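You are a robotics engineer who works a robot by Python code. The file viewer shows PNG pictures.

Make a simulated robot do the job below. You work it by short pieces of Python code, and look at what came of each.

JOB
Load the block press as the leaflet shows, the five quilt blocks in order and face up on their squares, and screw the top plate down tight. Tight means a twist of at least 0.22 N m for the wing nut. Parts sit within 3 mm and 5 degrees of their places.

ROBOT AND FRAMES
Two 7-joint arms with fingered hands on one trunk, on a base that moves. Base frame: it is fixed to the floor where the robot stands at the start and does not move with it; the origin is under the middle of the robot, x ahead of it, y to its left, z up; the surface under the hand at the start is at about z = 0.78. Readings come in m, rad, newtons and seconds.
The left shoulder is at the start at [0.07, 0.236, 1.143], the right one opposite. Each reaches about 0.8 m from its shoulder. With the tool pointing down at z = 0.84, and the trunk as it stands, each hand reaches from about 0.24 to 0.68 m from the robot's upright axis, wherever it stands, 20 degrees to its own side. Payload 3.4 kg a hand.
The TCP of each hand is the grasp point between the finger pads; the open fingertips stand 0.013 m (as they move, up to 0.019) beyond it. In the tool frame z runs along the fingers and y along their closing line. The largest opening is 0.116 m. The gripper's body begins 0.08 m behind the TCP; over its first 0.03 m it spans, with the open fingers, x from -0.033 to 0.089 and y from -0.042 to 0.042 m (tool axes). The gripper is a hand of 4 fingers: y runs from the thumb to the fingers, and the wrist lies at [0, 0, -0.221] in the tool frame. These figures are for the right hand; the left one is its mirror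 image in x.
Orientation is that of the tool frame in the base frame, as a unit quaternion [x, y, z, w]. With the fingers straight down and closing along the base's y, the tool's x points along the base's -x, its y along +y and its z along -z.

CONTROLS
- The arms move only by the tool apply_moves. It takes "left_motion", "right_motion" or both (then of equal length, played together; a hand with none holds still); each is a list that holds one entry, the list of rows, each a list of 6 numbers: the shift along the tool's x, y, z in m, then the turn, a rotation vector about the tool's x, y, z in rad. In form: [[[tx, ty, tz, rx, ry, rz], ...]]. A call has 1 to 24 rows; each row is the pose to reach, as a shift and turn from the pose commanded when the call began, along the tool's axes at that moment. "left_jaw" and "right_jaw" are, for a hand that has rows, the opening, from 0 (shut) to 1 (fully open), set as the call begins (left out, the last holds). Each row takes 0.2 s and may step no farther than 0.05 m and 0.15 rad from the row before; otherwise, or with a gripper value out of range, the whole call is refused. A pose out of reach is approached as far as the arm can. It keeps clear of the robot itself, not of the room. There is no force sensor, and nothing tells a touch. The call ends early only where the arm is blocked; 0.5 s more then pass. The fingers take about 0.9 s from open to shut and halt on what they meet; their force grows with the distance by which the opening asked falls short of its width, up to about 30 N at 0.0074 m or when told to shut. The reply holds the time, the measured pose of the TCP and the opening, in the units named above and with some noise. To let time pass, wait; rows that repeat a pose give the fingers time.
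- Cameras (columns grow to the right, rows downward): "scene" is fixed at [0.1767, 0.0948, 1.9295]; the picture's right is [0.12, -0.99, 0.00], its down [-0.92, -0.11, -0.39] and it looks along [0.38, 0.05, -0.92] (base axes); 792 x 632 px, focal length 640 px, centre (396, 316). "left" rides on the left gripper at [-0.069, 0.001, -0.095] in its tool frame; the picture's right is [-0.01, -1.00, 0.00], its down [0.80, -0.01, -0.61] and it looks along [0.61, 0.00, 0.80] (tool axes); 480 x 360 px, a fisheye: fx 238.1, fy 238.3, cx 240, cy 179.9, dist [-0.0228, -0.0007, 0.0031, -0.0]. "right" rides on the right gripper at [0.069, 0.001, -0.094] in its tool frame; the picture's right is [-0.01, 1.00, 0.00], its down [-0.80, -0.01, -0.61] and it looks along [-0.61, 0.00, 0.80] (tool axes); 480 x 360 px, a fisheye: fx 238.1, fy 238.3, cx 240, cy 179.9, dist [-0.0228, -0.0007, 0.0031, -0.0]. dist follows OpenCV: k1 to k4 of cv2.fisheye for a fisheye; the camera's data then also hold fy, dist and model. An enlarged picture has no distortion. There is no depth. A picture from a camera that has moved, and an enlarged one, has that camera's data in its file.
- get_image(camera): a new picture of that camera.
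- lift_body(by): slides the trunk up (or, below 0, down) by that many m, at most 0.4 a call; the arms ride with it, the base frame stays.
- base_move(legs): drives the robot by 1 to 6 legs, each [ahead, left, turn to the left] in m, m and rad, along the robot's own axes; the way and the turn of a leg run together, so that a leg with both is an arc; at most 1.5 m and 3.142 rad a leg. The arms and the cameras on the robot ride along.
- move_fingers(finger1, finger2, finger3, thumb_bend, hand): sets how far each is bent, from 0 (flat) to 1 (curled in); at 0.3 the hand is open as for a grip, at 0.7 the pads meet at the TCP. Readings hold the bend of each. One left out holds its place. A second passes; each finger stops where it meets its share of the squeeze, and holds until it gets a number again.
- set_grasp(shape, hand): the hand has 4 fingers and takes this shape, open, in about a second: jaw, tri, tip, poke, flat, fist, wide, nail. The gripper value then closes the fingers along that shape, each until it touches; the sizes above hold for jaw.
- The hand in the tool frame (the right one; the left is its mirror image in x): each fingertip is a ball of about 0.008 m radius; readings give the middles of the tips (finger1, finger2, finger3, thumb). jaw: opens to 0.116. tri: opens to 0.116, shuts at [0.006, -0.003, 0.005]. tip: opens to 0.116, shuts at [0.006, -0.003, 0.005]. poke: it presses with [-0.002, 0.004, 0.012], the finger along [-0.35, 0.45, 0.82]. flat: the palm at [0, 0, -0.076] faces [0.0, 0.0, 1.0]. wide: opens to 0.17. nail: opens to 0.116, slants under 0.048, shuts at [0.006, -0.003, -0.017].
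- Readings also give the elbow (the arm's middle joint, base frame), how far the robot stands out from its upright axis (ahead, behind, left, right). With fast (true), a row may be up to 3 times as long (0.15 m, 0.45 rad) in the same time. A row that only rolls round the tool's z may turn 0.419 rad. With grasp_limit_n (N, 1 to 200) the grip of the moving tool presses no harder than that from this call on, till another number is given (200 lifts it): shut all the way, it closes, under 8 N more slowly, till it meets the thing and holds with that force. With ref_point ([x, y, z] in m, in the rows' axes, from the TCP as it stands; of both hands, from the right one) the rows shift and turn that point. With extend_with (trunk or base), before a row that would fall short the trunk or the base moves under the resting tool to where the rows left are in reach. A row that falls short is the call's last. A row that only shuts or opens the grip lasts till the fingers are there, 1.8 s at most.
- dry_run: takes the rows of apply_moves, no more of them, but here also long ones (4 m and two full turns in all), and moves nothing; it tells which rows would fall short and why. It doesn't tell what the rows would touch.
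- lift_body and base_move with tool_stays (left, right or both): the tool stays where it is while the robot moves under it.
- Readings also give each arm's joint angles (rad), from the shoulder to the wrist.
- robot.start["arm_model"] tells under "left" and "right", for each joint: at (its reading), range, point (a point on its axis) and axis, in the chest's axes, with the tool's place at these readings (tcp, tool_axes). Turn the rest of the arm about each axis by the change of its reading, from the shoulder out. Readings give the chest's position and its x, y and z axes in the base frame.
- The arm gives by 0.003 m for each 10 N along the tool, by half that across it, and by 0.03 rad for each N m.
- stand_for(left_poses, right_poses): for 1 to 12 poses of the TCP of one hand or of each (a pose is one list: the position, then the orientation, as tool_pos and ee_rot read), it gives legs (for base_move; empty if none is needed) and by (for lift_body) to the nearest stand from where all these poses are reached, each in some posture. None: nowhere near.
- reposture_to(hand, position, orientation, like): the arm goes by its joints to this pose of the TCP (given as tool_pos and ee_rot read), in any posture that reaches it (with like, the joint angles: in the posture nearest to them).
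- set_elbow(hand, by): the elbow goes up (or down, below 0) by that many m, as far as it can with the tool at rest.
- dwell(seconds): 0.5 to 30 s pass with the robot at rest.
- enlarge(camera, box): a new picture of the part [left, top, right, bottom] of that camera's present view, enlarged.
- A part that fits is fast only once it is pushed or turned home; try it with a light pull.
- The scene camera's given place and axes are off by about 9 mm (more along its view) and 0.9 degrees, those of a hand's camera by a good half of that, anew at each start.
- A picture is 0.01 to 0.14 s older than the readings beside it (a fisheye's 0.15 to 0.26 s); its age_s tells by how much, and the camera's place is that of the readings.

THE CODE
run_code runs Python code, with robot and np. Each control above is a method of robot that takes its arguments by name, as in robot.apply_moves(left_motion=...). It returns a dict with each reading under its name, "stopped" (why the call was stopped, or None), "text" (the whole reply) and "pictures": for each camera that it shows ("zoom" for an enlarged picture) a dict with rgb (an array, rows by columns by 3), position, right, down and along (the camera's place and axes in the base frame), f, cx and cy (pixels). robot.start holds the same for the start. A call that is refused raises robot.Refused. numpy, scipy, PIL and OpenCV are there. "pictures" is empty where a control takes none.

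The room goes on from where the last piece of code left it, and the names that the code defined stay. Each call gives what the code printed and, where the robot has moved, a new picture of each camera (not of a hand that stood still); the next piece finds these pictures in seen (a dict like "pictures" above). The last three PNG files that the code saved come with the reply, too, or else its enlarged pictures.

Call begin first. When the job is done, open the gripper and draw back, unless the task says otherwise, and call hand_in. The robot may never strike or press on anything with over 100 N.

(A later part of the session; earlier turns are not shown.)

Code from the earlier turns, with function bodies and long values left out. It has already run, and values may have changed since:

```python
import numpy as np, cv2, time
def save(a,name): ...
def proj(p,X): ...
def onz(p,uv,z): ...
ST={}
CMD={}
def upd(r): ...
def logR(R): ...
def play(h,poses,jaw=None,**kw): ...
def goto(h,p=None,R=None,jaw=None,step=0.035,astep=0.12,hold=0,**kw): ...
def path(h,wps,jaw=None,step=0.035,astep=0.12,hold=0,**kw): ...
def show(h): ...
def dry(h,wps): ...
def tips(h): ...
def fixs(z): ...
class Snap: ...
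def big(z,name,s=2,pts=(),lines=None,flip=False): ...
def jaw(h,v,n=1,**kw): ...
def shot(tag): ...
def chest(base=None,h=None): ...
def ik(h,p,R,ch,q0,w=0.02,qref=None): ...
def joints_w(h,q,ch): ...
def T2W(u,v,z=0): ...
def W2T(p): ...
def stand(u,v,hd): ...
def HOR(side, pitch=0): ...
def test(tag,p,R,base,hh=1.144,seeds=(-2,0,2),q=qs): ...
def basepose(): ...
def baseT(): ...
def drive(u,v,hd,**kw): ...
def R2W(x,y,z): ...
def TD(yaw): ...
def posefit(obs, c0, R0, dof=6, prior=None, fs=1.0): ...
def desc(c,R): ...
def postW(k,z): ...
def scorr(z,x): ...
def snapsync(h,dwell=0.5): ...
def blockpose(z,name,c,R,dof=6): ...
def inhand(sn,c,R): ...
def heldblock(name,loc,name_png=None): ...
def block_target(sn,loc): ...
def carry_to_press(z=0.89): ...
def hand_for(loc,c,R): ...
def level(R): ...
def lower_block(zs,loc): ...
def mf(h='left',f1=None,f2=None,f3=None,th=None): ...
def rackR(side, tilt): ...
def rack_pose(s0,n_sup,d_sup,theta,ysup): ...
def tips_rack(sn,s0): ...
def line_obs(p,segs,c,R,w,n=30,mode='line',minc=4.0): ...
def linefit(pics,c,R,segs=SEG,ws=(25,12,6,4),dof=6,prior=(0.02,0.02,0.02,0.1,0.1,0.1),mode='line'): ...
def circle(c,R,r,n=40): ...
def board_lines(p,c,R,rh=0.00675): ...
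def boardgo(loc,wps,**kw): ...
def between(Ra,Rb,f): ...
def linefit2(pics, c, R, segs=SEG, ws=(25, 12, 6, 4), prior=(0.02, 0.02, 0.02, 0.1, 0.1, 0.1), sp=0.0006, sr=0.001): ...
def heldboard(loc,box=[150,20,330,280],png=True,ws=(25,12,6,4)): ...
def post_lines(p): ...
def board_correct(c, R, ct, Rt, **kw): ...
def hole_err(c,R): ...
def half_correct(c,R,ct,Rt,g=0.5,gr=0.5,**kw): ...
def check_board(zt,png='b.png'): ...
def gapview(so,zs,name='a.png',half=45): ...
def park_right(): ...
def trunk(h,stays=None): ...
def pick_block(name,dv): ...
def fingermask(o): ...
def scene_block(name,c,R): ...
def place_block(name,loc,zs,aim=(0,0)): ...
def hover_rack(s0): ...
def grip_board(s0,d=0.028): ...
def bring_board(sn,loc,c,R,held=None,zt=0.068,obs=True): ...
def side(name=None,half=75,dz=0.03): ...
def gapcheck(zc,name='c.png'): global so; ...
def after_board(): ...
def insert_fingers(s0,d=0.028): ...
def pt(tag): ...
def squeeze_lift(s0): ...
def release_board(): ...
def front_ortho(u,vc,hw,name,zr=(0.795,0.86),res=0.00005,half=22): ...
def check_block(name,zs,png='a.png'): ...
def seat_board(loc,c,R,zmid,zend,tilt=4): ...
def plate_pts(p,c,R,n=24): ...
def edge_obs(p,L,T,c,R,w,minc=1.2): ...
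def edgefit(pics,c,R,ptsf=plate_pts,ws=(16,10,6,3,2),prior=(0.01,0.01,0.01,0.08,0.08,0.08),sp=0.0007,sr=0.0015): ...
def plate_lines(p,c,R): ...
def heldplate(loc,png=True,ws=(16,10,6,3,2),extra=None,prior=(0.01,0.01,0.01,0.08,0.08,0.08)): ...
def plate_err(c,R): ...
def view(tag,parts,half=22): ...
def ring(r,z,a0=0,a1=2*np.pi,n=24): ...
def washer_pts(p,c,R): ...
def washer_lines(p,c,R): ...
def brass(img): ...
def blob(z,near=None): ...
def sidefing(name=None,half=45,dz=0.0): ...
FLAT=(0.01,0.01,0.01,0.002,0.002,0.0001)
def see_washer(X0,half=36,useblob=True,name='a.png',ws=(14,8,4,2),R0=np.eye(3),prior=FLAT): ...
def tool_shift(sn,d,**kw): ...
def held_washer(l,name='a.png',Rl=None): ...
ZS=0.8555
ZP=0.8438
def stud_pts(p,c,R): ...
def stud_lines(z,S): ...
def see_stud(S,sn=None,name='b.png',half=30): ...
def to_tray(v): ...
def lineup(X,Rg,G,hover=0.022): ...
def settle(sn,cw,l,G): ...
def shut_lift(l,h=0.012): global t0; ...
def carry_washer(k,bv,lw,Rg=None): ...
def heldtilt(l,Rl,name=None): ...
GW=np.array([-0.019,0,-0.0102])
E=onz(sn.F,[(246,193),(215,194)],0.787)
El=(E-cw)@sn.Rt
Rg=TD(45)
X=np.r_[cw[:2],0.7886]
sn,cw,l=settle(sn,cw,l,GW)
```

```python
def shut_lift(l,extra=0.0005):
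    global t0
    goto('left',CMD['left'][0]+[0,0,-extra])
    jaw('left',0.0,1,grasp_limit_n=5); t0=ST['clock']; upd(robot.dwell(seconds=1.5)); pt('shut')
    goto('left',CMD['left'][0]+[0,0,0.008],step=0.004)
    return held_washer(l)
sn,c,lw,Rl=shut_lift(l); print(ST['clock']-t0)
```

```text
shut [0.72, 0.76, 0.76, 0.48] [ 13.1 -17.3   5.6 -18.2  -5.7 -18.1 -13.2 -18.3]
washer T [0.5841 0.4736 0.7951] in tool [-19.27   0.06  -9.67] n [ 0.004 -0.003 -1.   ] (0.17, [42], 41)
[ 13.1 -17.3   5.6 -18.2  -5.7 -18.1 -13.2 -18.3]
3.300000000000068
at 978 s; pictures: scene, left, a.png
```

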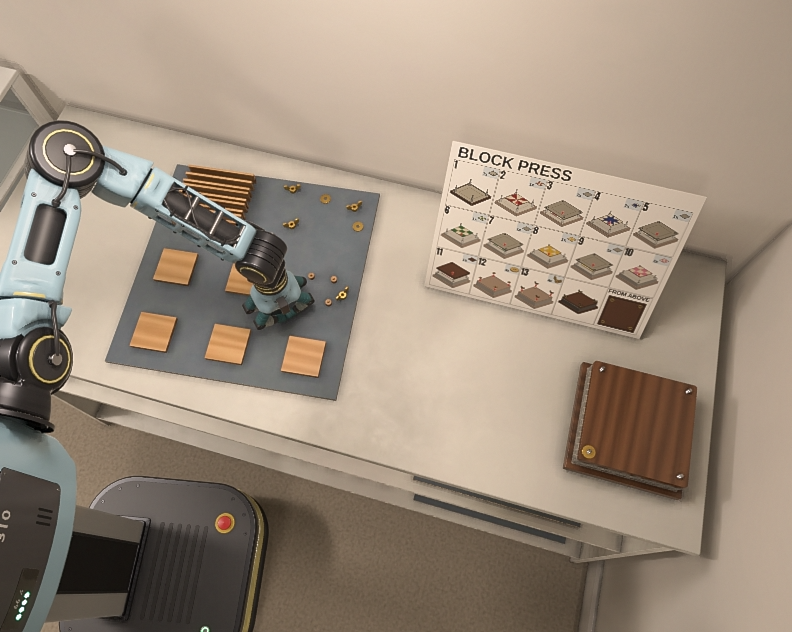

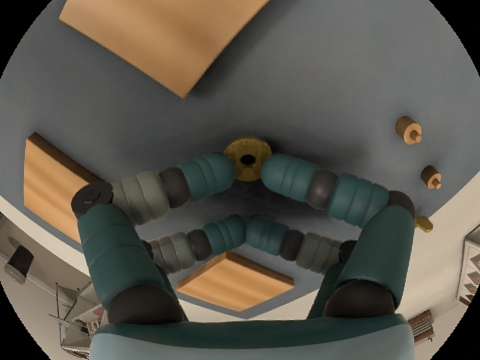

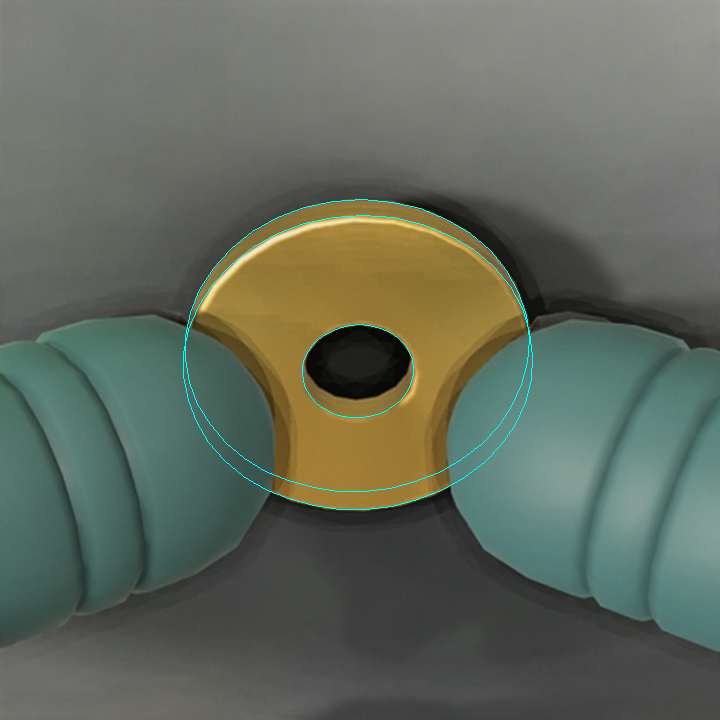

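```python
code='''
def eased(h,wps,n,**kw):
    p0,R0=CMD[h]; P=[(p0,R0)]+path_poses(h,wps); s=np.r_[0,np.cumsum([max(np.linalg.norm(b[0]-a[0]),0.25*np.linalg.norm(logR(a[1].T@b[1]))) for a,b in zip(P,P[1:])])]
    out=[]
    for t in (1-np.cos(np.pi*np.arange(1,n+1)/n))/2*s[-1]:
        i=min(np.searchsorted(s,t,'right')-1,len(P)-2); f=(t-s[i])/max(s[i+1]-s[i],1e-9)
        out.append((P[i][0]+f*(P[i+1][0]-P[i][0]),between(P[i][1],P[i+1][1],f)))
    return play(h,out,**kw)
def path_poses(h,wps):
    p0,R0=CMD[h]; o=[]
    for p,R in wps:
        p0=p0 if p is None else np.array(p,float); R0=R0 if R is None else R; o.append((p0,R0))
    return o
def pinched(pair=(0,3)):
    t=tips('left'); return (t[pair[0],1]-t[pair[1],1])*1000
def carry_washer(k,bv,lw,Rg,off,pair=(0,3),n1=5,n2=10,pre=None):
    p=CMD['left'][0]
    eased('left',pre or [(p+[0,0,0.028],None)],n1); print('pinch',pinched(pair),ST['clock']-t0)
    if pinched(pair)<19: return None,None,None
    drive(0.04,bv,-80); St=postW(k,ZS); print('pinch',pinched(pair),ST['clock']-t0)
    if pinched(pair)<19: return None,None,None
    p=CMD['left'][0]; pe=St-Rg@(lw-np.array(off))+[0,0,0.002+0.005]
    eased('left',[(np.r_[p[:2]+0.1*(pe-p)[:2],pe[2]+0.012],between(CMD['left'][1],Rg,0.2)),(pe+[0,0,0.008],Rg),(pe,Rg)],n2); show('left')
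    sn,c,lw,Rl=held_washer(lw,None)
    if pinched(pair)<19: return None,None,None
    S2,ls=see_stud(St,sn)
    d=ls-lw-[0,0,0.002+0.0018]; eased('left',[(CMD['left'][0]+sn.Rt@(d*[1,1,0.3]),None),(CMD['left'][0]+sn.Rt@d,None)],5)
    sn,c,lw,Rl=held_washer(lw,None); z=sn.at(c,40); St=c+sn.Rt@[0,0,0.0038]
    big(z,'a.png',2,lines=stud_lines(z,St)[:1]+washer_lines(z,c,sn.Rt@Rl)); print('stud pred in tool',(sn.Rt.T@(S2-sn.pt)*1000).round(2),'t',ST['clock']-t0)
    return sn,c,lw
'''
open('/workdir/runs/start0/lib9.py','a').write(code); exec(code)
res=carry_washer('FL',0.22,lw,TD(55),[0.020,0,0])
```

```text
pinch 26.3 4.7000000000000455
base T [  0.0406   0.2186 -79.1987] out [0.398, 0.263, 0.564, 0.521]
pinch 26.3 7.800000000000068
left pos [ 0.5364 -0.2567  0.852 ] errmm [-1.5 -1.  -0.8] errdeg [ 0.11  0.04 -0.27] gap 0.0061 q [ 0.67  1.12 -0.56  1.5   1.21 -1.69 -2.2 ] elbow [0.5557, 0.0475, 1.0492]
washer T [ 0.5812 -0.1512  0.8615] in tool [-18.21   0.36  -9.78] n [ 0.045 -0.073 -0.996] (0.61, [16], 13)
[  6.7 -16.8   7.1 -16.8  -6.1 -16.   -6.9 -16.6]
at 986 s; pictures: scene, right, left, 1550_zoom.png
```

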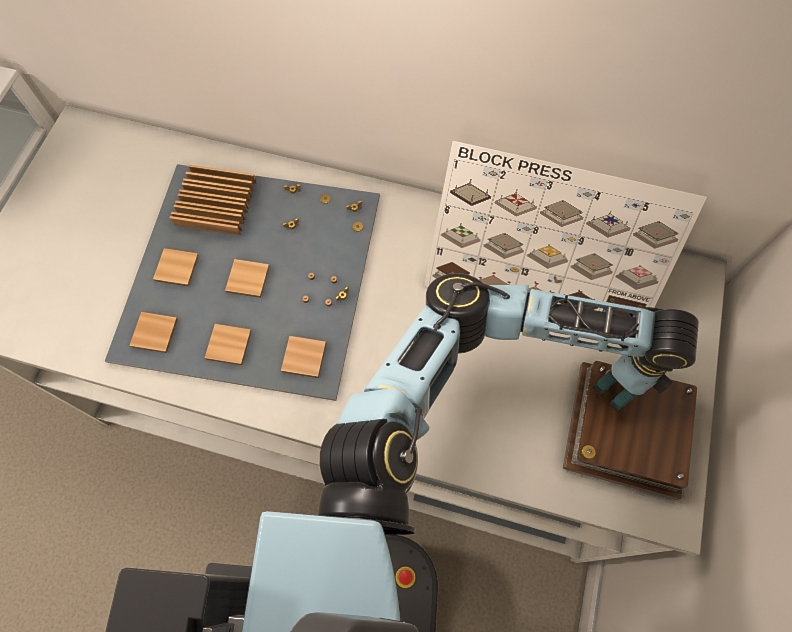

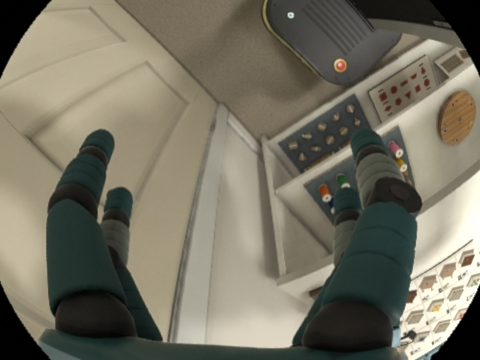

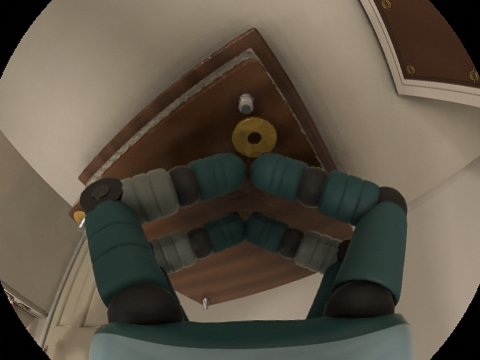

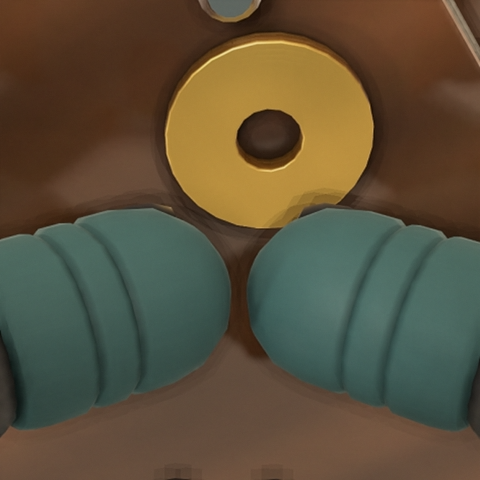

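```python
jaw('left',0.26,1,grasp_limit_n=200)
sn=Snap('left'); X=onz(sn.F,(254,137),ZP+0.002)[0]
sn,cw,l,_=see_washer(X,useblob=False,name=None)
S2,ls=see_stud(postW('FL',ZS),sn); dS=S2-cw; print(W2T(dS)*1000)
sn,cw,l=settle(sn,cw,l,GW); show('left')
```

```text
washer T [ 0.5863 -0.151   0.8437] in tool [-21.28  -3.71   7.96] n [-0.001  0.001 -1.   ] (0.22, [59], 56)
stud d [-0.91  1.21 -0.  ] in tool [-41.1    1.17  -3.79] (0.78, [36], 21)
[ 7.4281 18.9994 11.7716]
washer T [ 0.5879 -0.1517  0.8448] in tool [-19.01  -0.14  -6.24] n [ 0.001  0.001 -1.   ] (0.25, [60], 58)
washer T [ 0.5865 -0.1541  0.843 ] in tool [-17.47  -0.36  -6.88] n [ 0.001  0.002 -1.   ] (0.51, [36], 26)
[-18.5  22.9 -16.6  18.5  23.  -17.6  19.1 -23.1 -16.6 -18.8 -22.2 -18.8]
left pos [ 0.5411 -0.2592  0.8372] errmm [-1.1 -2.5  1.5] errdeg [ 0.11  0.04 -0.27] gap 0.0302 q [ 0.65  1.1  -0.58  1.47  1.19 -1.65 -2.22] elbow [0.5496, 0.0496, 1.0457]
at 990 s; pictures: scene, left, b.png, a.png
```

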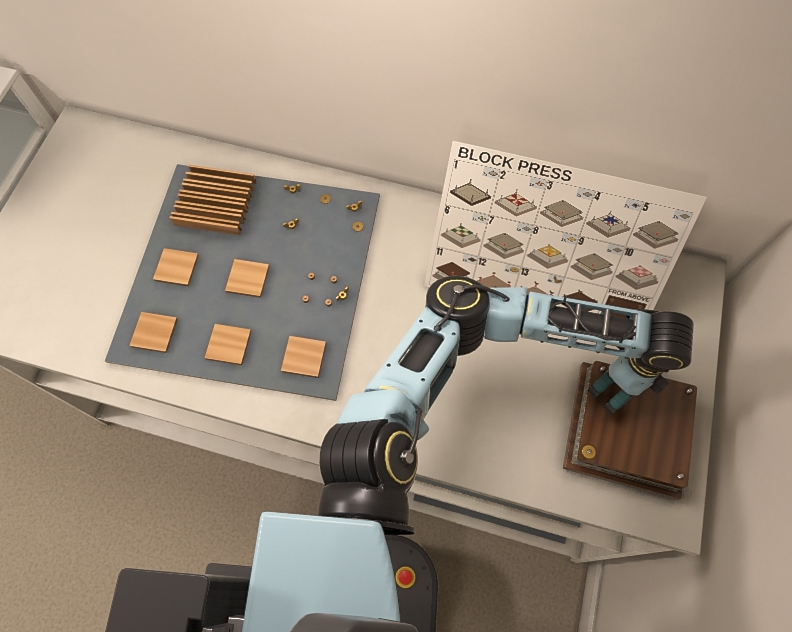

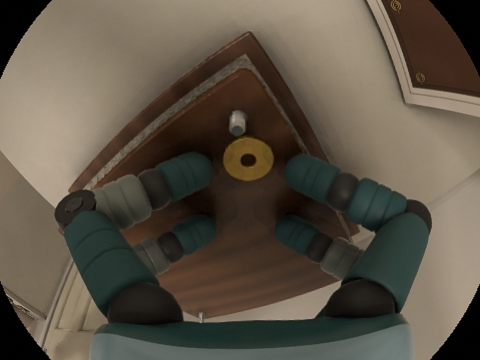

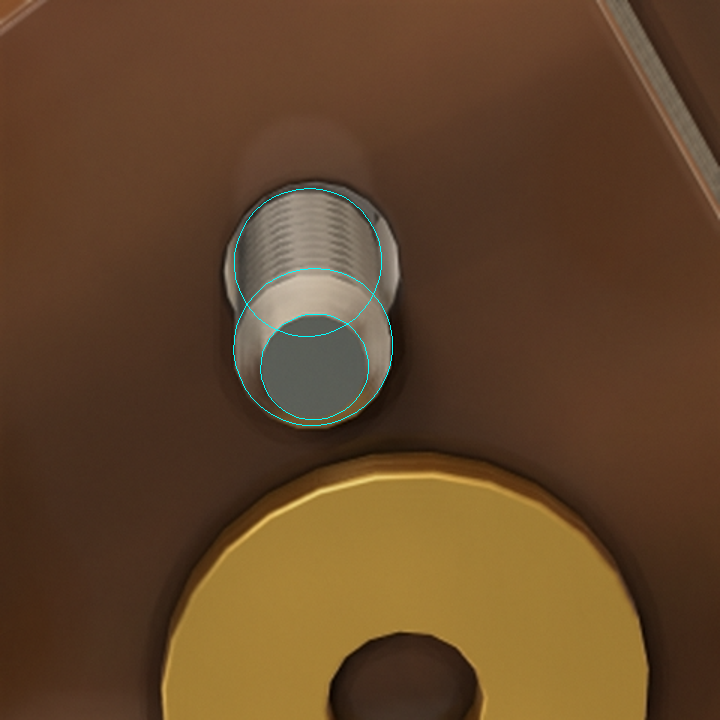

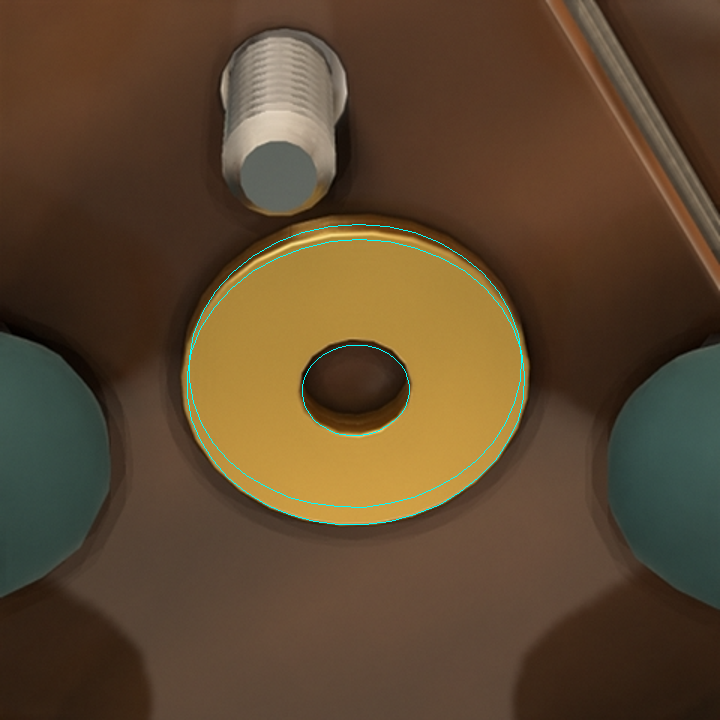

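```python
code='''
def see_washer(X0,half=36,useblob=True,name='a.png',ws=(14,8,4,2),R0=np.eye(3),prior=FLAT,sn=None):
    sn=sn or Snap('left'); z=sn.at(X0,half); X=X0
    if useblob: X=onz(z,blob(z)[0],X0[2]-0.001)[0]+[0,0,0.001]
    (c,R),hp,info=edgefit([(z,None)],X,R0,washer_pts,ws=ws,prior=prior); best=(info[2],c,R,info)
    if info[2]<0.93*info[1][0] or info[1][0]<40:
        ray=(c-z['position'])/np.linalg.norm(c-z['position'])
        for d in(-0.004,-0.0025,-0.001,0.001,0.0025):
            (c1,R1),hp,i1=edgefit([(z,None)],c+ray*d,R,washer_pts,ws=(6,3,2),prior=prior)
            if i1[2]>best[0]: best=(i1[2],c1,R1,i1)
    _,c,R,info=best; l=sn.Rt.T@(c-sn.pt)
    print('washer T',W2T(c),'in tool',(l*1000).round(2),'n',(sn.Rt.T@R[:,2]).round(3),info[:3])
    if name: big(z,name,1.5,lines=washer_lines(z,c,R))
    return sn,c,l,R
'''
open('/workdir/runs/start0/lib9.py','a').write(code); exec(code)
sn,cw,l,_=see_washer(cw,half=50,sn=sn)
S2,ls=see_stud(np.r_[S2[:2],cw[2]+0.0097],sn)
```

```text
washer T [ 0.5873 -0.1525  0.8452] in tool [-19.26  -0.14  -9.12] n [ 0.     0.002 -1.   ] (0.21, [59], 57)
stud d [ 0.61 -2.11 -0.  ] in tool [-38.32   4.75 -18.81] (0.25, [40], 40)
at 990 s; pictures: a.png, b.png
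```

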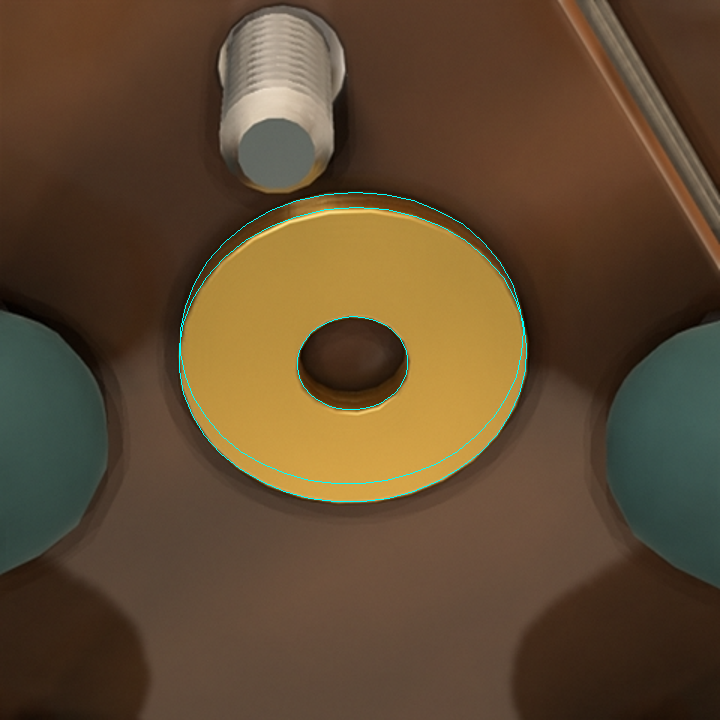

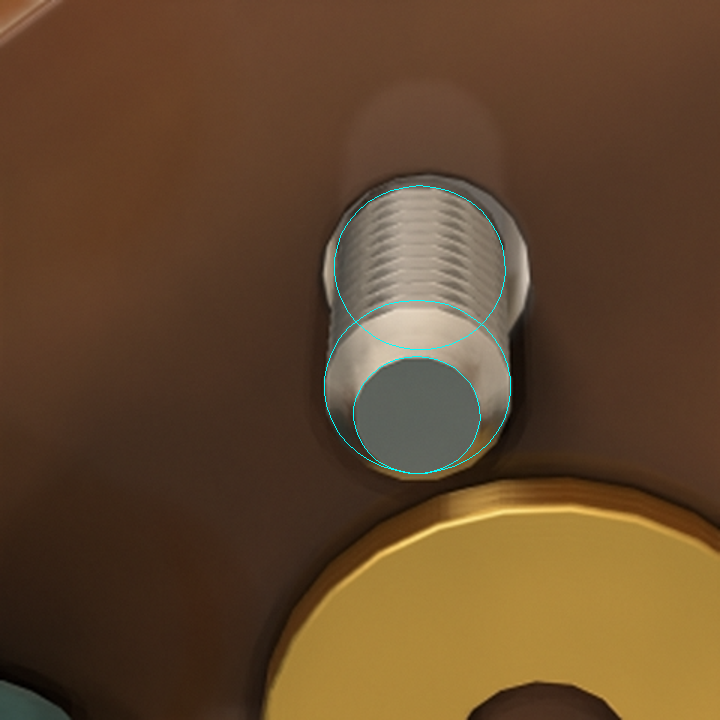

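```python
def hop(sn,l,ls,lift=0.0148):
    global t0
    goto('left',CMD['left'][0]+[0,0,-0.0003])
    jaw('left',0.0,1,grasp_limit_n=5); t0=ST['clock']; upd(robot.dwell(seconds=1.0)); pt('shut')
    p=CMD['left'][0]+[0,0,lift]; d=sn.Rt@((ls-l)*[1,1,0]); d[2]=0
    eased('left',[(p,None),(p+d,None)],8)
    sn,c,lw,Rl=held_washer(l,None); z=sn.at(c,40); St=c+sn.Rt@[0,0,0.0038]
    big(z,'a.png',2,lines=stud_lines(z,St)[:1]+washer_lines(z,c,sn.Rt@Rl)); print('t',ST['clock']-t0)
    return sn,c,lw
sn,c,lw=hop(sn,l,ls)
```

```text
shut [0.72, 0.76, 0.76, 0.48] [ 13.2 -18.2   6.1 -17.9  -5.9 -18.3 -12.9 -17.3]
washer T [ 0.5951 -0.133   0.8584] in tool [-19.7   -0.06  -9.3 ] n [ 0.003  0.009 -1.   ] (0.16, [43], 41)
[ 13.2 -18.2   6.1 -17.9  -5.9 -18.3 -13.3 -18.5]
t 3.8999999999999773
at 996 s; pictures: scene, left, a.png
```

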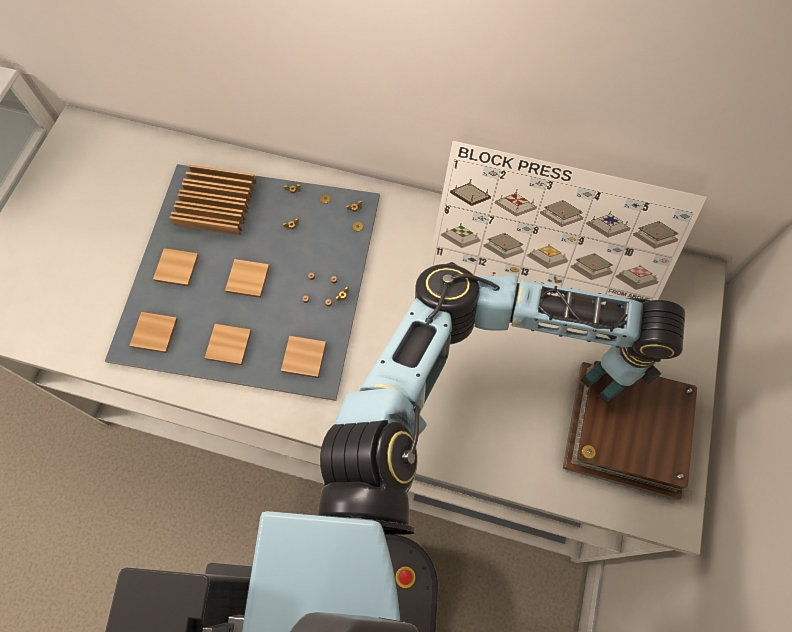

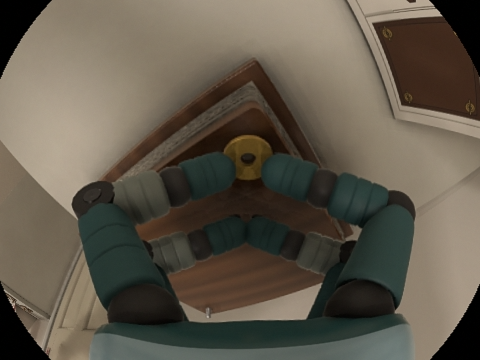

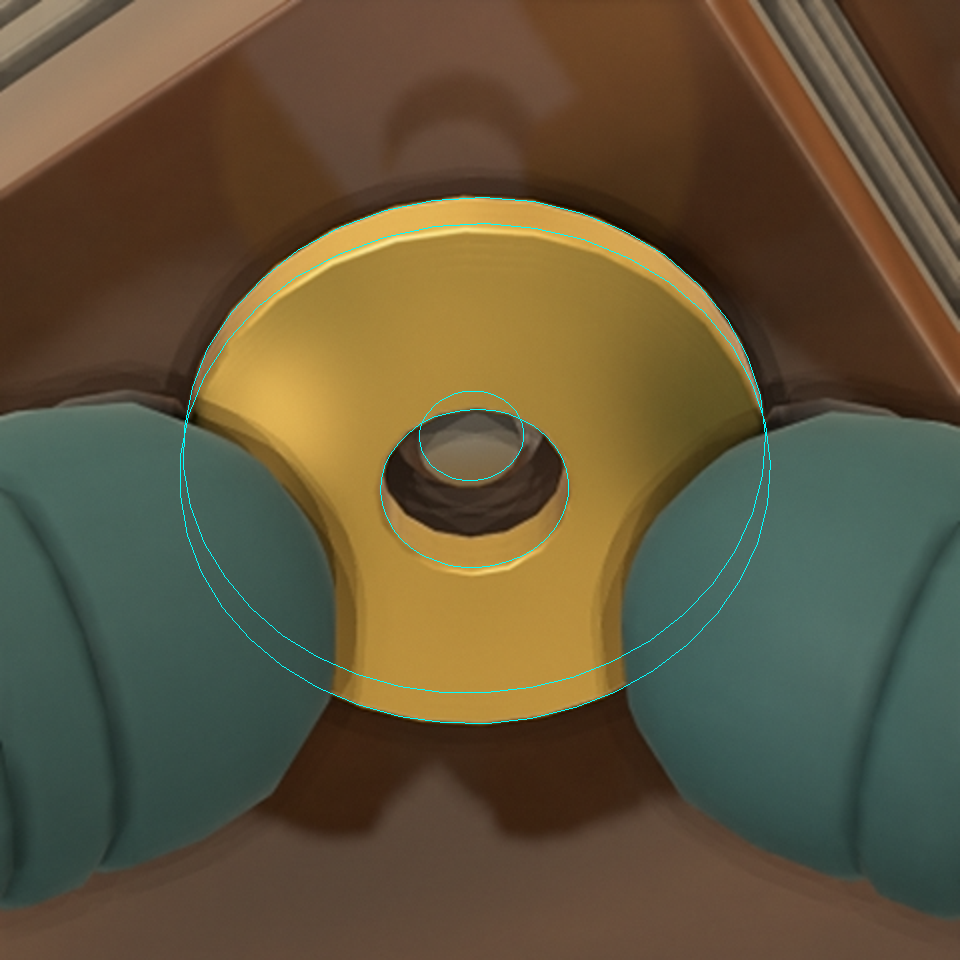

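```python
def seat(k,dz=0.0125):
    goto('left',CMD['left'][0]+[0,0,-dz],step=0.002)
    sn=Snap('left'); a=sn.at(postW(k,ZP+0.003),50)['rgb']
    jaw('left',0.28,1,grasp_limit_n=200)
    goto('left',CMD['left'][0]+[0,0,0.03],step=0.008)
    sn=Snap('left'); b=sn.at(postW(k,ZP+0.003),40)['rgb']; save(np.hstack([a,b]),'a.png')
seat('FL')
```

```text
at 1001 s; pictures: scene, left, a.png
```

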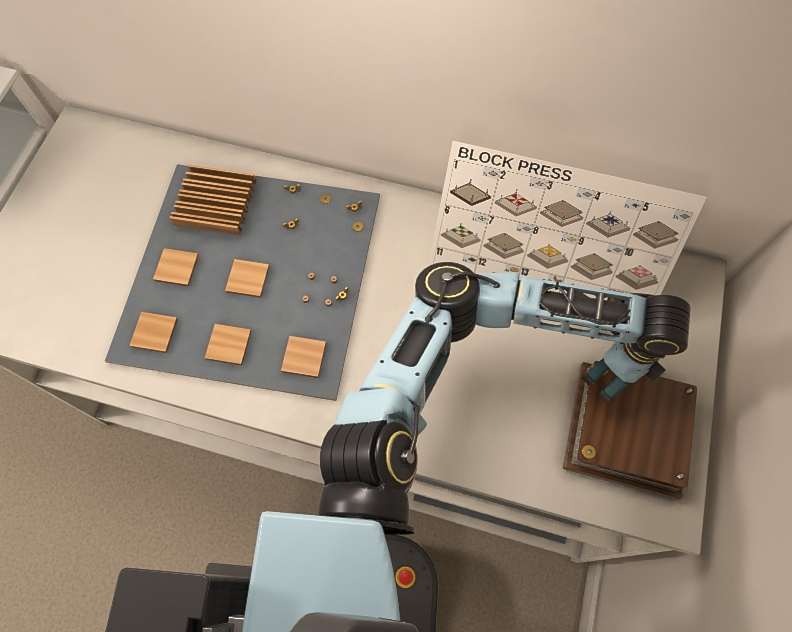

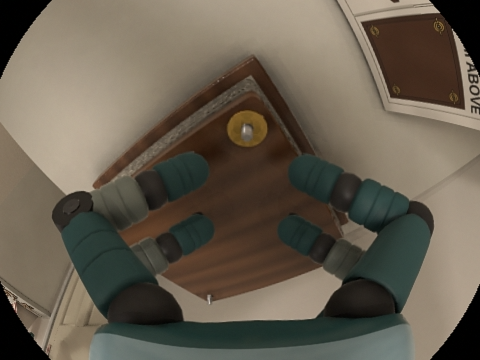

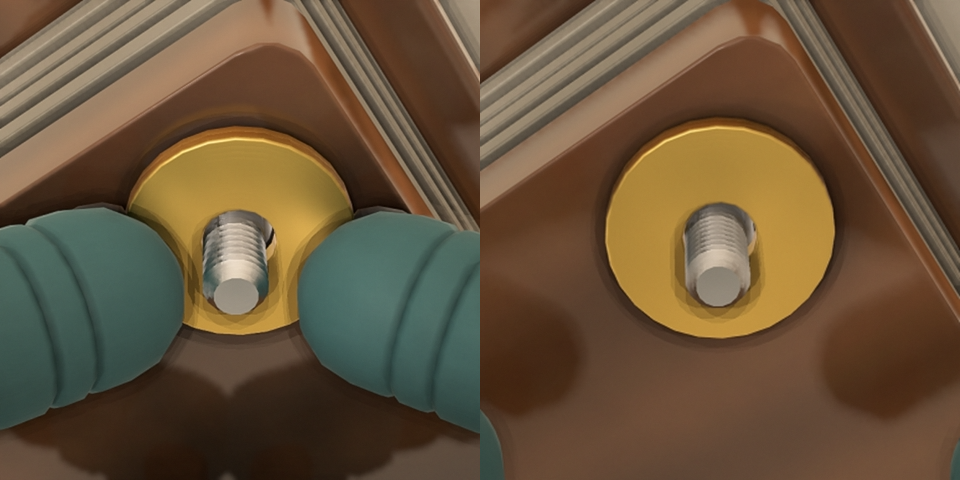

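```python
to_tray(0.54)
goto('left',T2W(0.64,0.43,0.86),TD(180),astep=0.15); show('left')
sn=Snap('left'); z=sn.at(T2W(0.632,0.405,0.80),75); big(z,'a.png',2); zp=z
print(dry('left',[(T2W(0.766,0.374,0.85),TD(180)),(T2W(0.766,0.374,0.779),TD(180)),(T2W(0.812,0.459,0.80),TD(180)),(T2W(0.812,0.459,0.779),TD(180)),(T2W(0.82,0.534,0.80),TD(180)),(T2W(0.588,0.424,0.79),TD(180))]))
```

```text
base T [  0.0415   0.5358 -79.0726] out [0.449, 0.263, 0.571, 0.522]
left pos [0.699  0.3223 0.8603] errmm [-2.1  1.4  0.3] errdeg [-0.33  0.14  0.01] gap 0.0325 q [ 0.57  2.24 -1.28  1.97  1.97 -0.87 -0.51] elbow [0.5927, 0.5439, 1.2664]
every row is in reach
left fingertips at the last pose, as now bent (base frame): [[0.625, 0.303, 0.806], [0.663, 0.297, 0.807], [0.671, 0.344, 0.806], [0.633, 0.35, 0.807]]
at 1010 s; pictures: scene, right, left, a.png
```

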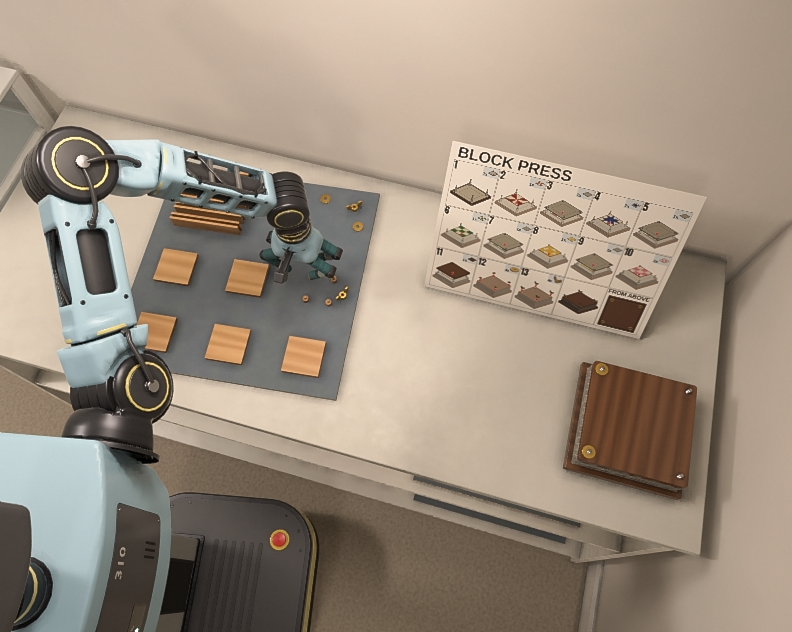

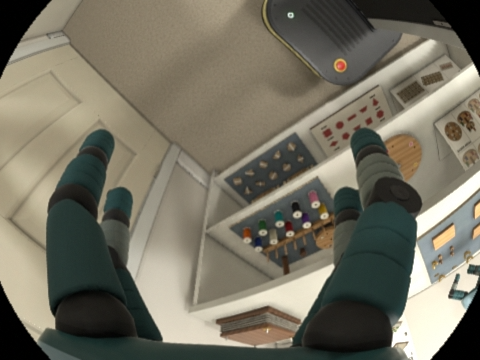

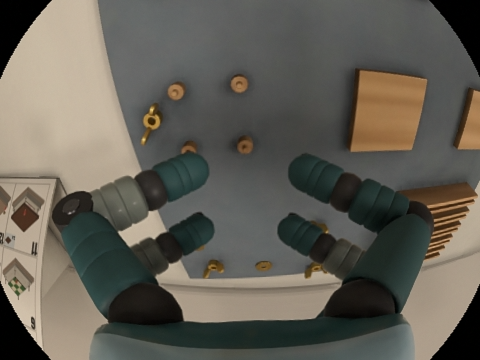

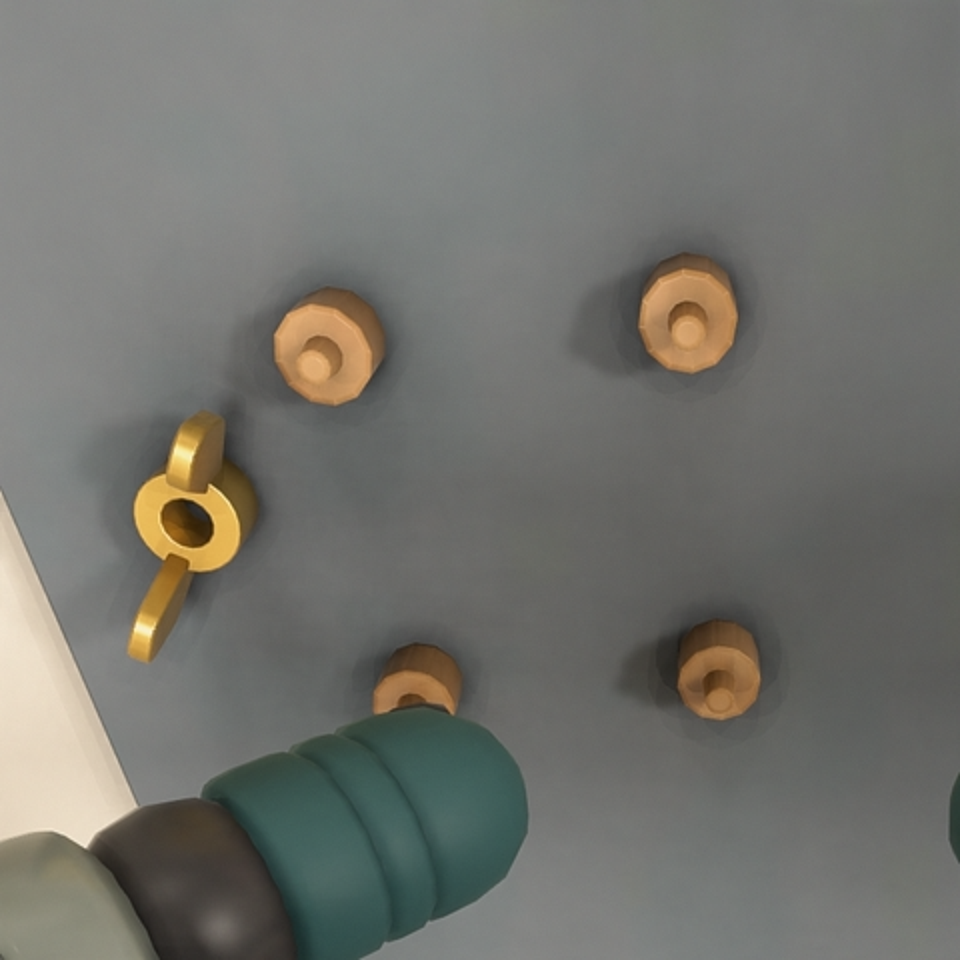

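```python
P3=onz(zp,(344,160.5),0.796)[0]; print(W2T(P3),W2T(onz(zp,(344,166),0.801)[0]))
GF=np.array([0.019,0,-0.0094]); Rg=TD(180)
path('left',[(P3+T2W(0.04,0,0.03)-Rg@GF,Rg),(P3+T2W(0.015,0,0.014)-Rg@GF,Rg),(P3+[0,0,0.0095]-Rg@GF,Rg)],step=0.02,jaw=0.27); show('left')
def peg_pts(p,c,R):
    cam=(p['position']-c)@R; a=np.arctan2(cam[1],cam[0]); h=np.pi/2
    L=[ring(0.0059,0,a+0.5,a+2*np.pi-0.5,30),ring(0.0059,-0.009,a-h,a+h,14)]
    return np.vstack([l[0] for l in L]),np.vstack([l[1] for l in L])
def see_peg(P,name='a.png'):
    sn=Snap('left'); z=sn.at(P,26)
    (c,R),hp,info=edgefit([(z,None)],P,np.eye(3),peg_pts,ws=(24,14,8,4),prior=(0.01,0.01,0.00005,1e-4,1e-4,1e-4))
    l=sn.Rt.T@(c-sn.pt); print('peg',W2T(c),l*1000,info[:3])
    big(z,name,1.5,lines=[proj(z,circle(c+[0,0,dz],np.eye(3),r)) for dz,r in((0,.0059),(-.009,.0059),(0.005,0.0017))]); return sn,c,l
sn,P3,lp=see_peg(P3)
```

```text
[0.6044 0.4264 0.796 ] [0.6043 0.4265 0.801 ]
left pos [0.6467 0.3265 0.7957] errmm [ 0.1  0.3 -0.4] errdeg [-0.23  0.02  0.01] gap 0.0314 q [ 0.45  2.14 -1.32  2.12  1.72 -0.66 -0.21] elbow [0.6059, 0.5193, 1.2568]
peg [0.6049 0.426  0.796 ] [19.3004  0.357  -0.4748] (0.99, [41], 21)
at 1013 s; pictures: scene, left, a.png
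```

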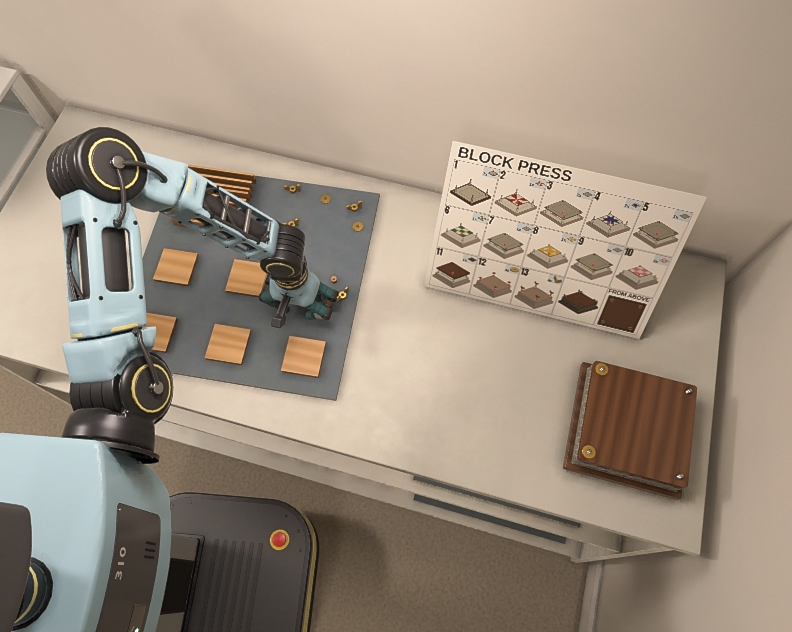

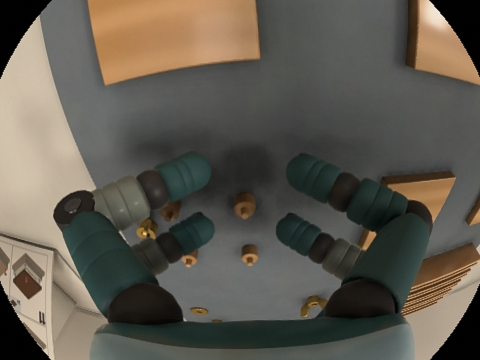

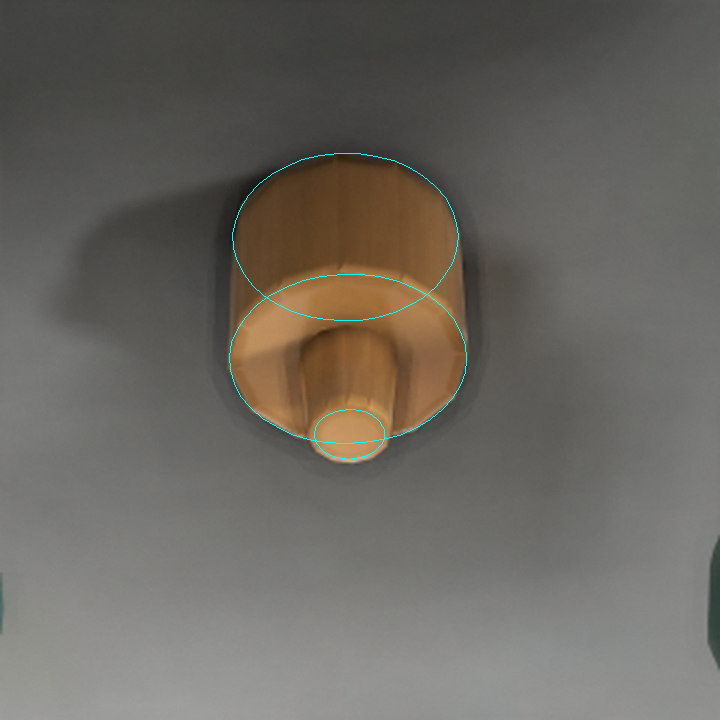

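```python
PEGCMD=CMD['left'][0]+sn.Rt@((lp-GF)*[1,1,0])
goto('left',CMD['left'][0]+[0,0,0.04])
GWF=np.array([0.019,0,-0.0102]); X=T2W(0.7865,0.3755,0.7886)
path('left',[(X-Rg@GWF+[0,0,0.06],Rg)]); 
sn,cw,l,_=see_washer(X,half=25,name=None); X=np.r_[onz(sn.F,proj(sn.F,cw),0.7886)[0]]
goto('left',X-Rg@GWF+[0,0,0.024],step=0.015); show('left')
sn,cw,l,_=see_washer(X,half=30)
```

```text
washer T [0.7895 0.3768 0.7889] in tool [21.47 -2.1  49.51] n [ 0.     0.003 -1.   ] (0.13, [60], 58)
left pos [0.8218 0.2468 0.8029] errmm [ 0.4 -0.5  0.5] errdeg [-0.22  0.13  0.01] gap 0.0313 q [ 0.52  1.68 -1.08  1.14  1.92 -1.11 -0.78] elbow [0.6404, 0.4614, 1.1498]
washer T [0.7892 0.376  0.7892] in tool [17.83 -0.42 12.77] n [ 0.     0.004 -1.   ] (0.27, [59], 56)
at 1017 s; pictures: scene, left, a.png
```

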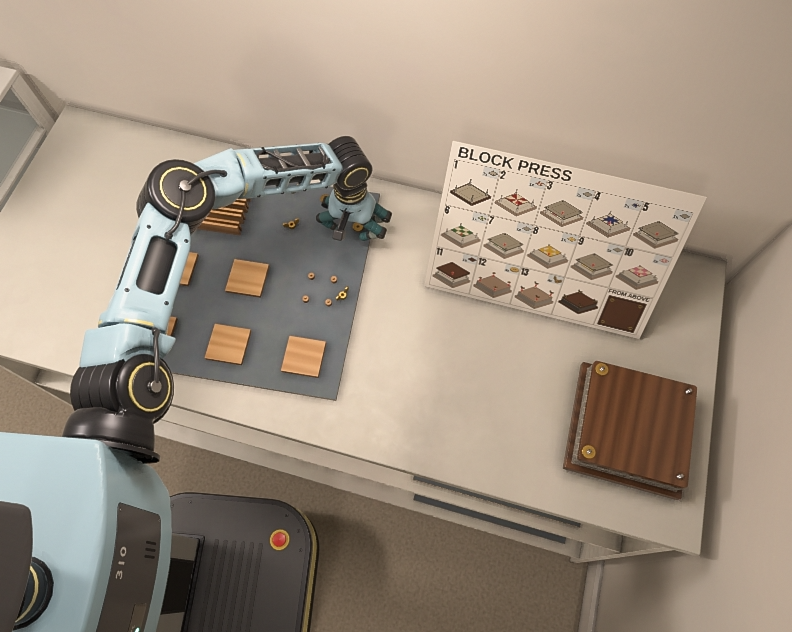

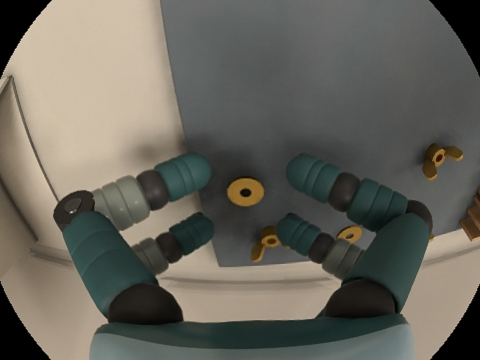

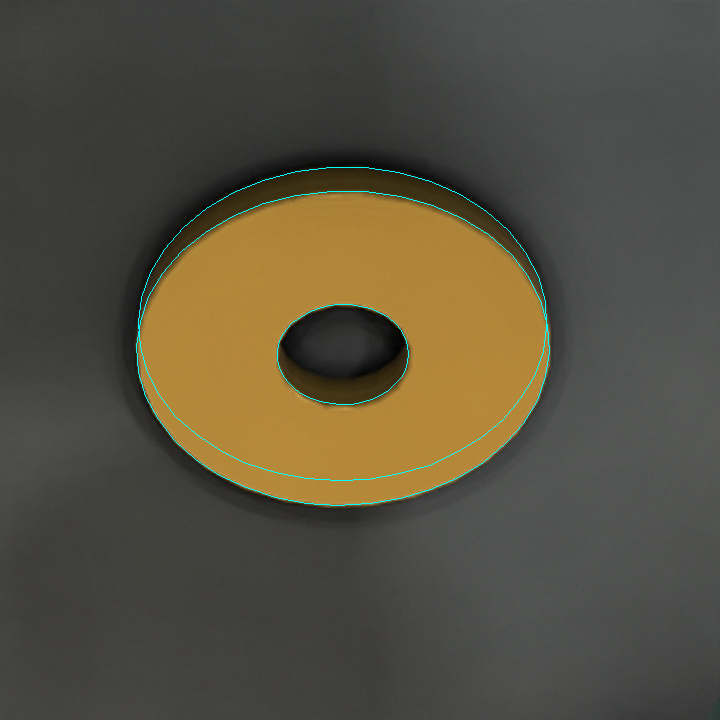

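```python
sn,cw,l=settle(sn,cw,l,GWF); show('left')
```

```text
washer T [0.7878 0.3762 0.7882] in tool [19.08 -0.83 -5.24] n [ 0.001  0.003 -1.   ] (0.32, [60], 57)
washer T [0.7879 0.3763 0.7883] in tool [19.08  0.54 -9.35] n [ 0.001  0.003 -1.   ] (0.3, [60], 57)
[-19.1  23.1 -16.8  18.9  24.5 -16.9  18.7 -22.8 -16.6 -19.7 -24.6 -17.5]
left pos [0.8196 0.2479 0.7793] errmm [-0.9 -0.4 -0.2] errdeg [-0.23  0.02  0.01] gap 0.0313 q [ 0.5   1.64 -1.1   1.12  1.92 -1.07 -0.79] elbow [0.6382, 0.4561, 1.1404]
at 1020 s; pictures: scene, left, a.png
```

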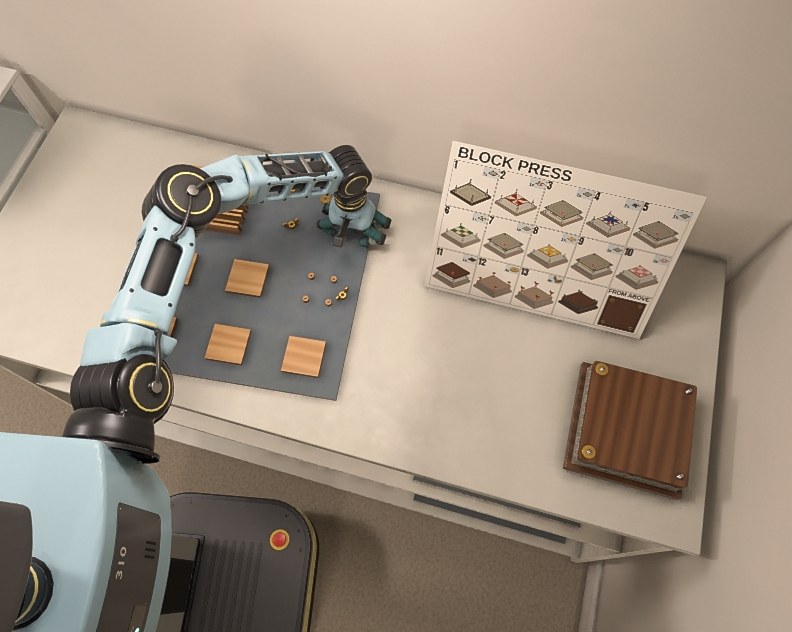

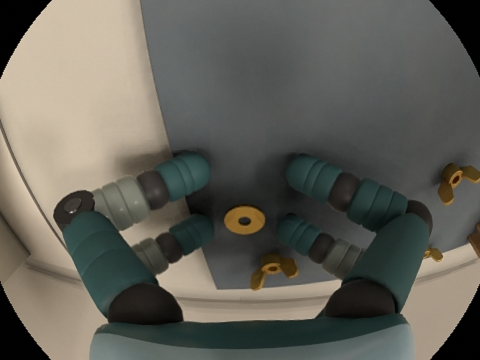

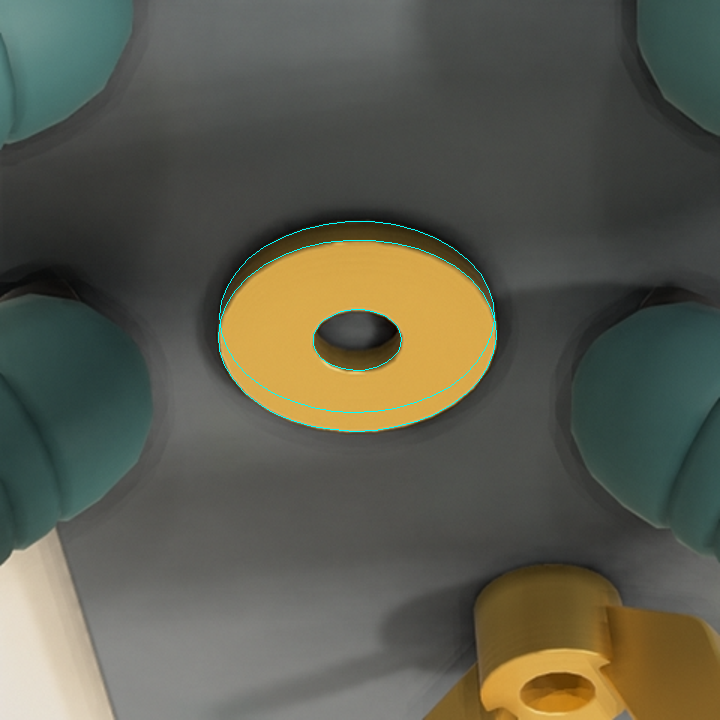

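```python
def hop_peg(l,via=None):
    global t0
    goto('left',CMD['left'][0]+[0,0,-0.0004])
    jaw('left',0.0,1,grasp_limit_n=5); t0=ST['clock']; upd(robot.dwell(seconds=1.0)); pt('shut')
    p=CMD['left'][0]; zt=PEGCMD[2]+0.008
    P0=[(p+[0,0,d],Rg) for d in(0.003,0.009,0.016)]
    a=np.r_[p[:2],zt]; b=np.r_[PEGCMD[:2],zt]; n=11
    P1=[(a+(b-a)*f,Rg) for f in (1-np.cos(np.pi*np.arange(1,n+1)/(n+0.7)))/2]
    play('left',P0+P1+[(PEGCMD+[0,0,0.003],Rg),(PEGCMD,Rg)])
    sn,c,lw,Rl=held_washer(l,None); z=sn.at(c,36); St=c+sn.Rt@[0,0,0.0039]
    big(z,'a.png',2,lines=[proj(z,circle(St+[0,0,dz],np.eye(3),r)) for dz,r in((-0.005,.0059),(-.014,.0059),(0.0,0.0017))]+washer_lines(z,c,sn.Rt@Rl)); print('t',ST['clock']-t0,'pinch',pinched((1,2)))
    return sn,c,lw
sn,c,lw=hop_peg(l)
```

```text
shut [0.76, 0.72, 0.72, 0.55] [  6.7 -17.5  14.8 -16.9 -12.8 -17.4  -6.6 -18.8]
washer T [0.6072 0.4253 0.8047] in tool [21.29  0.57 -8.05] n [ 0.028  0.006 -1.   ] (0.21, [42], 41)
[  6.7 -17.5  14.  -16.9 -12.  -18.   -6.6 -18.8]
t 5.800000000000068 pinch 26.000000000000004
at 1028 s; pictures: scene, left, a.png
```

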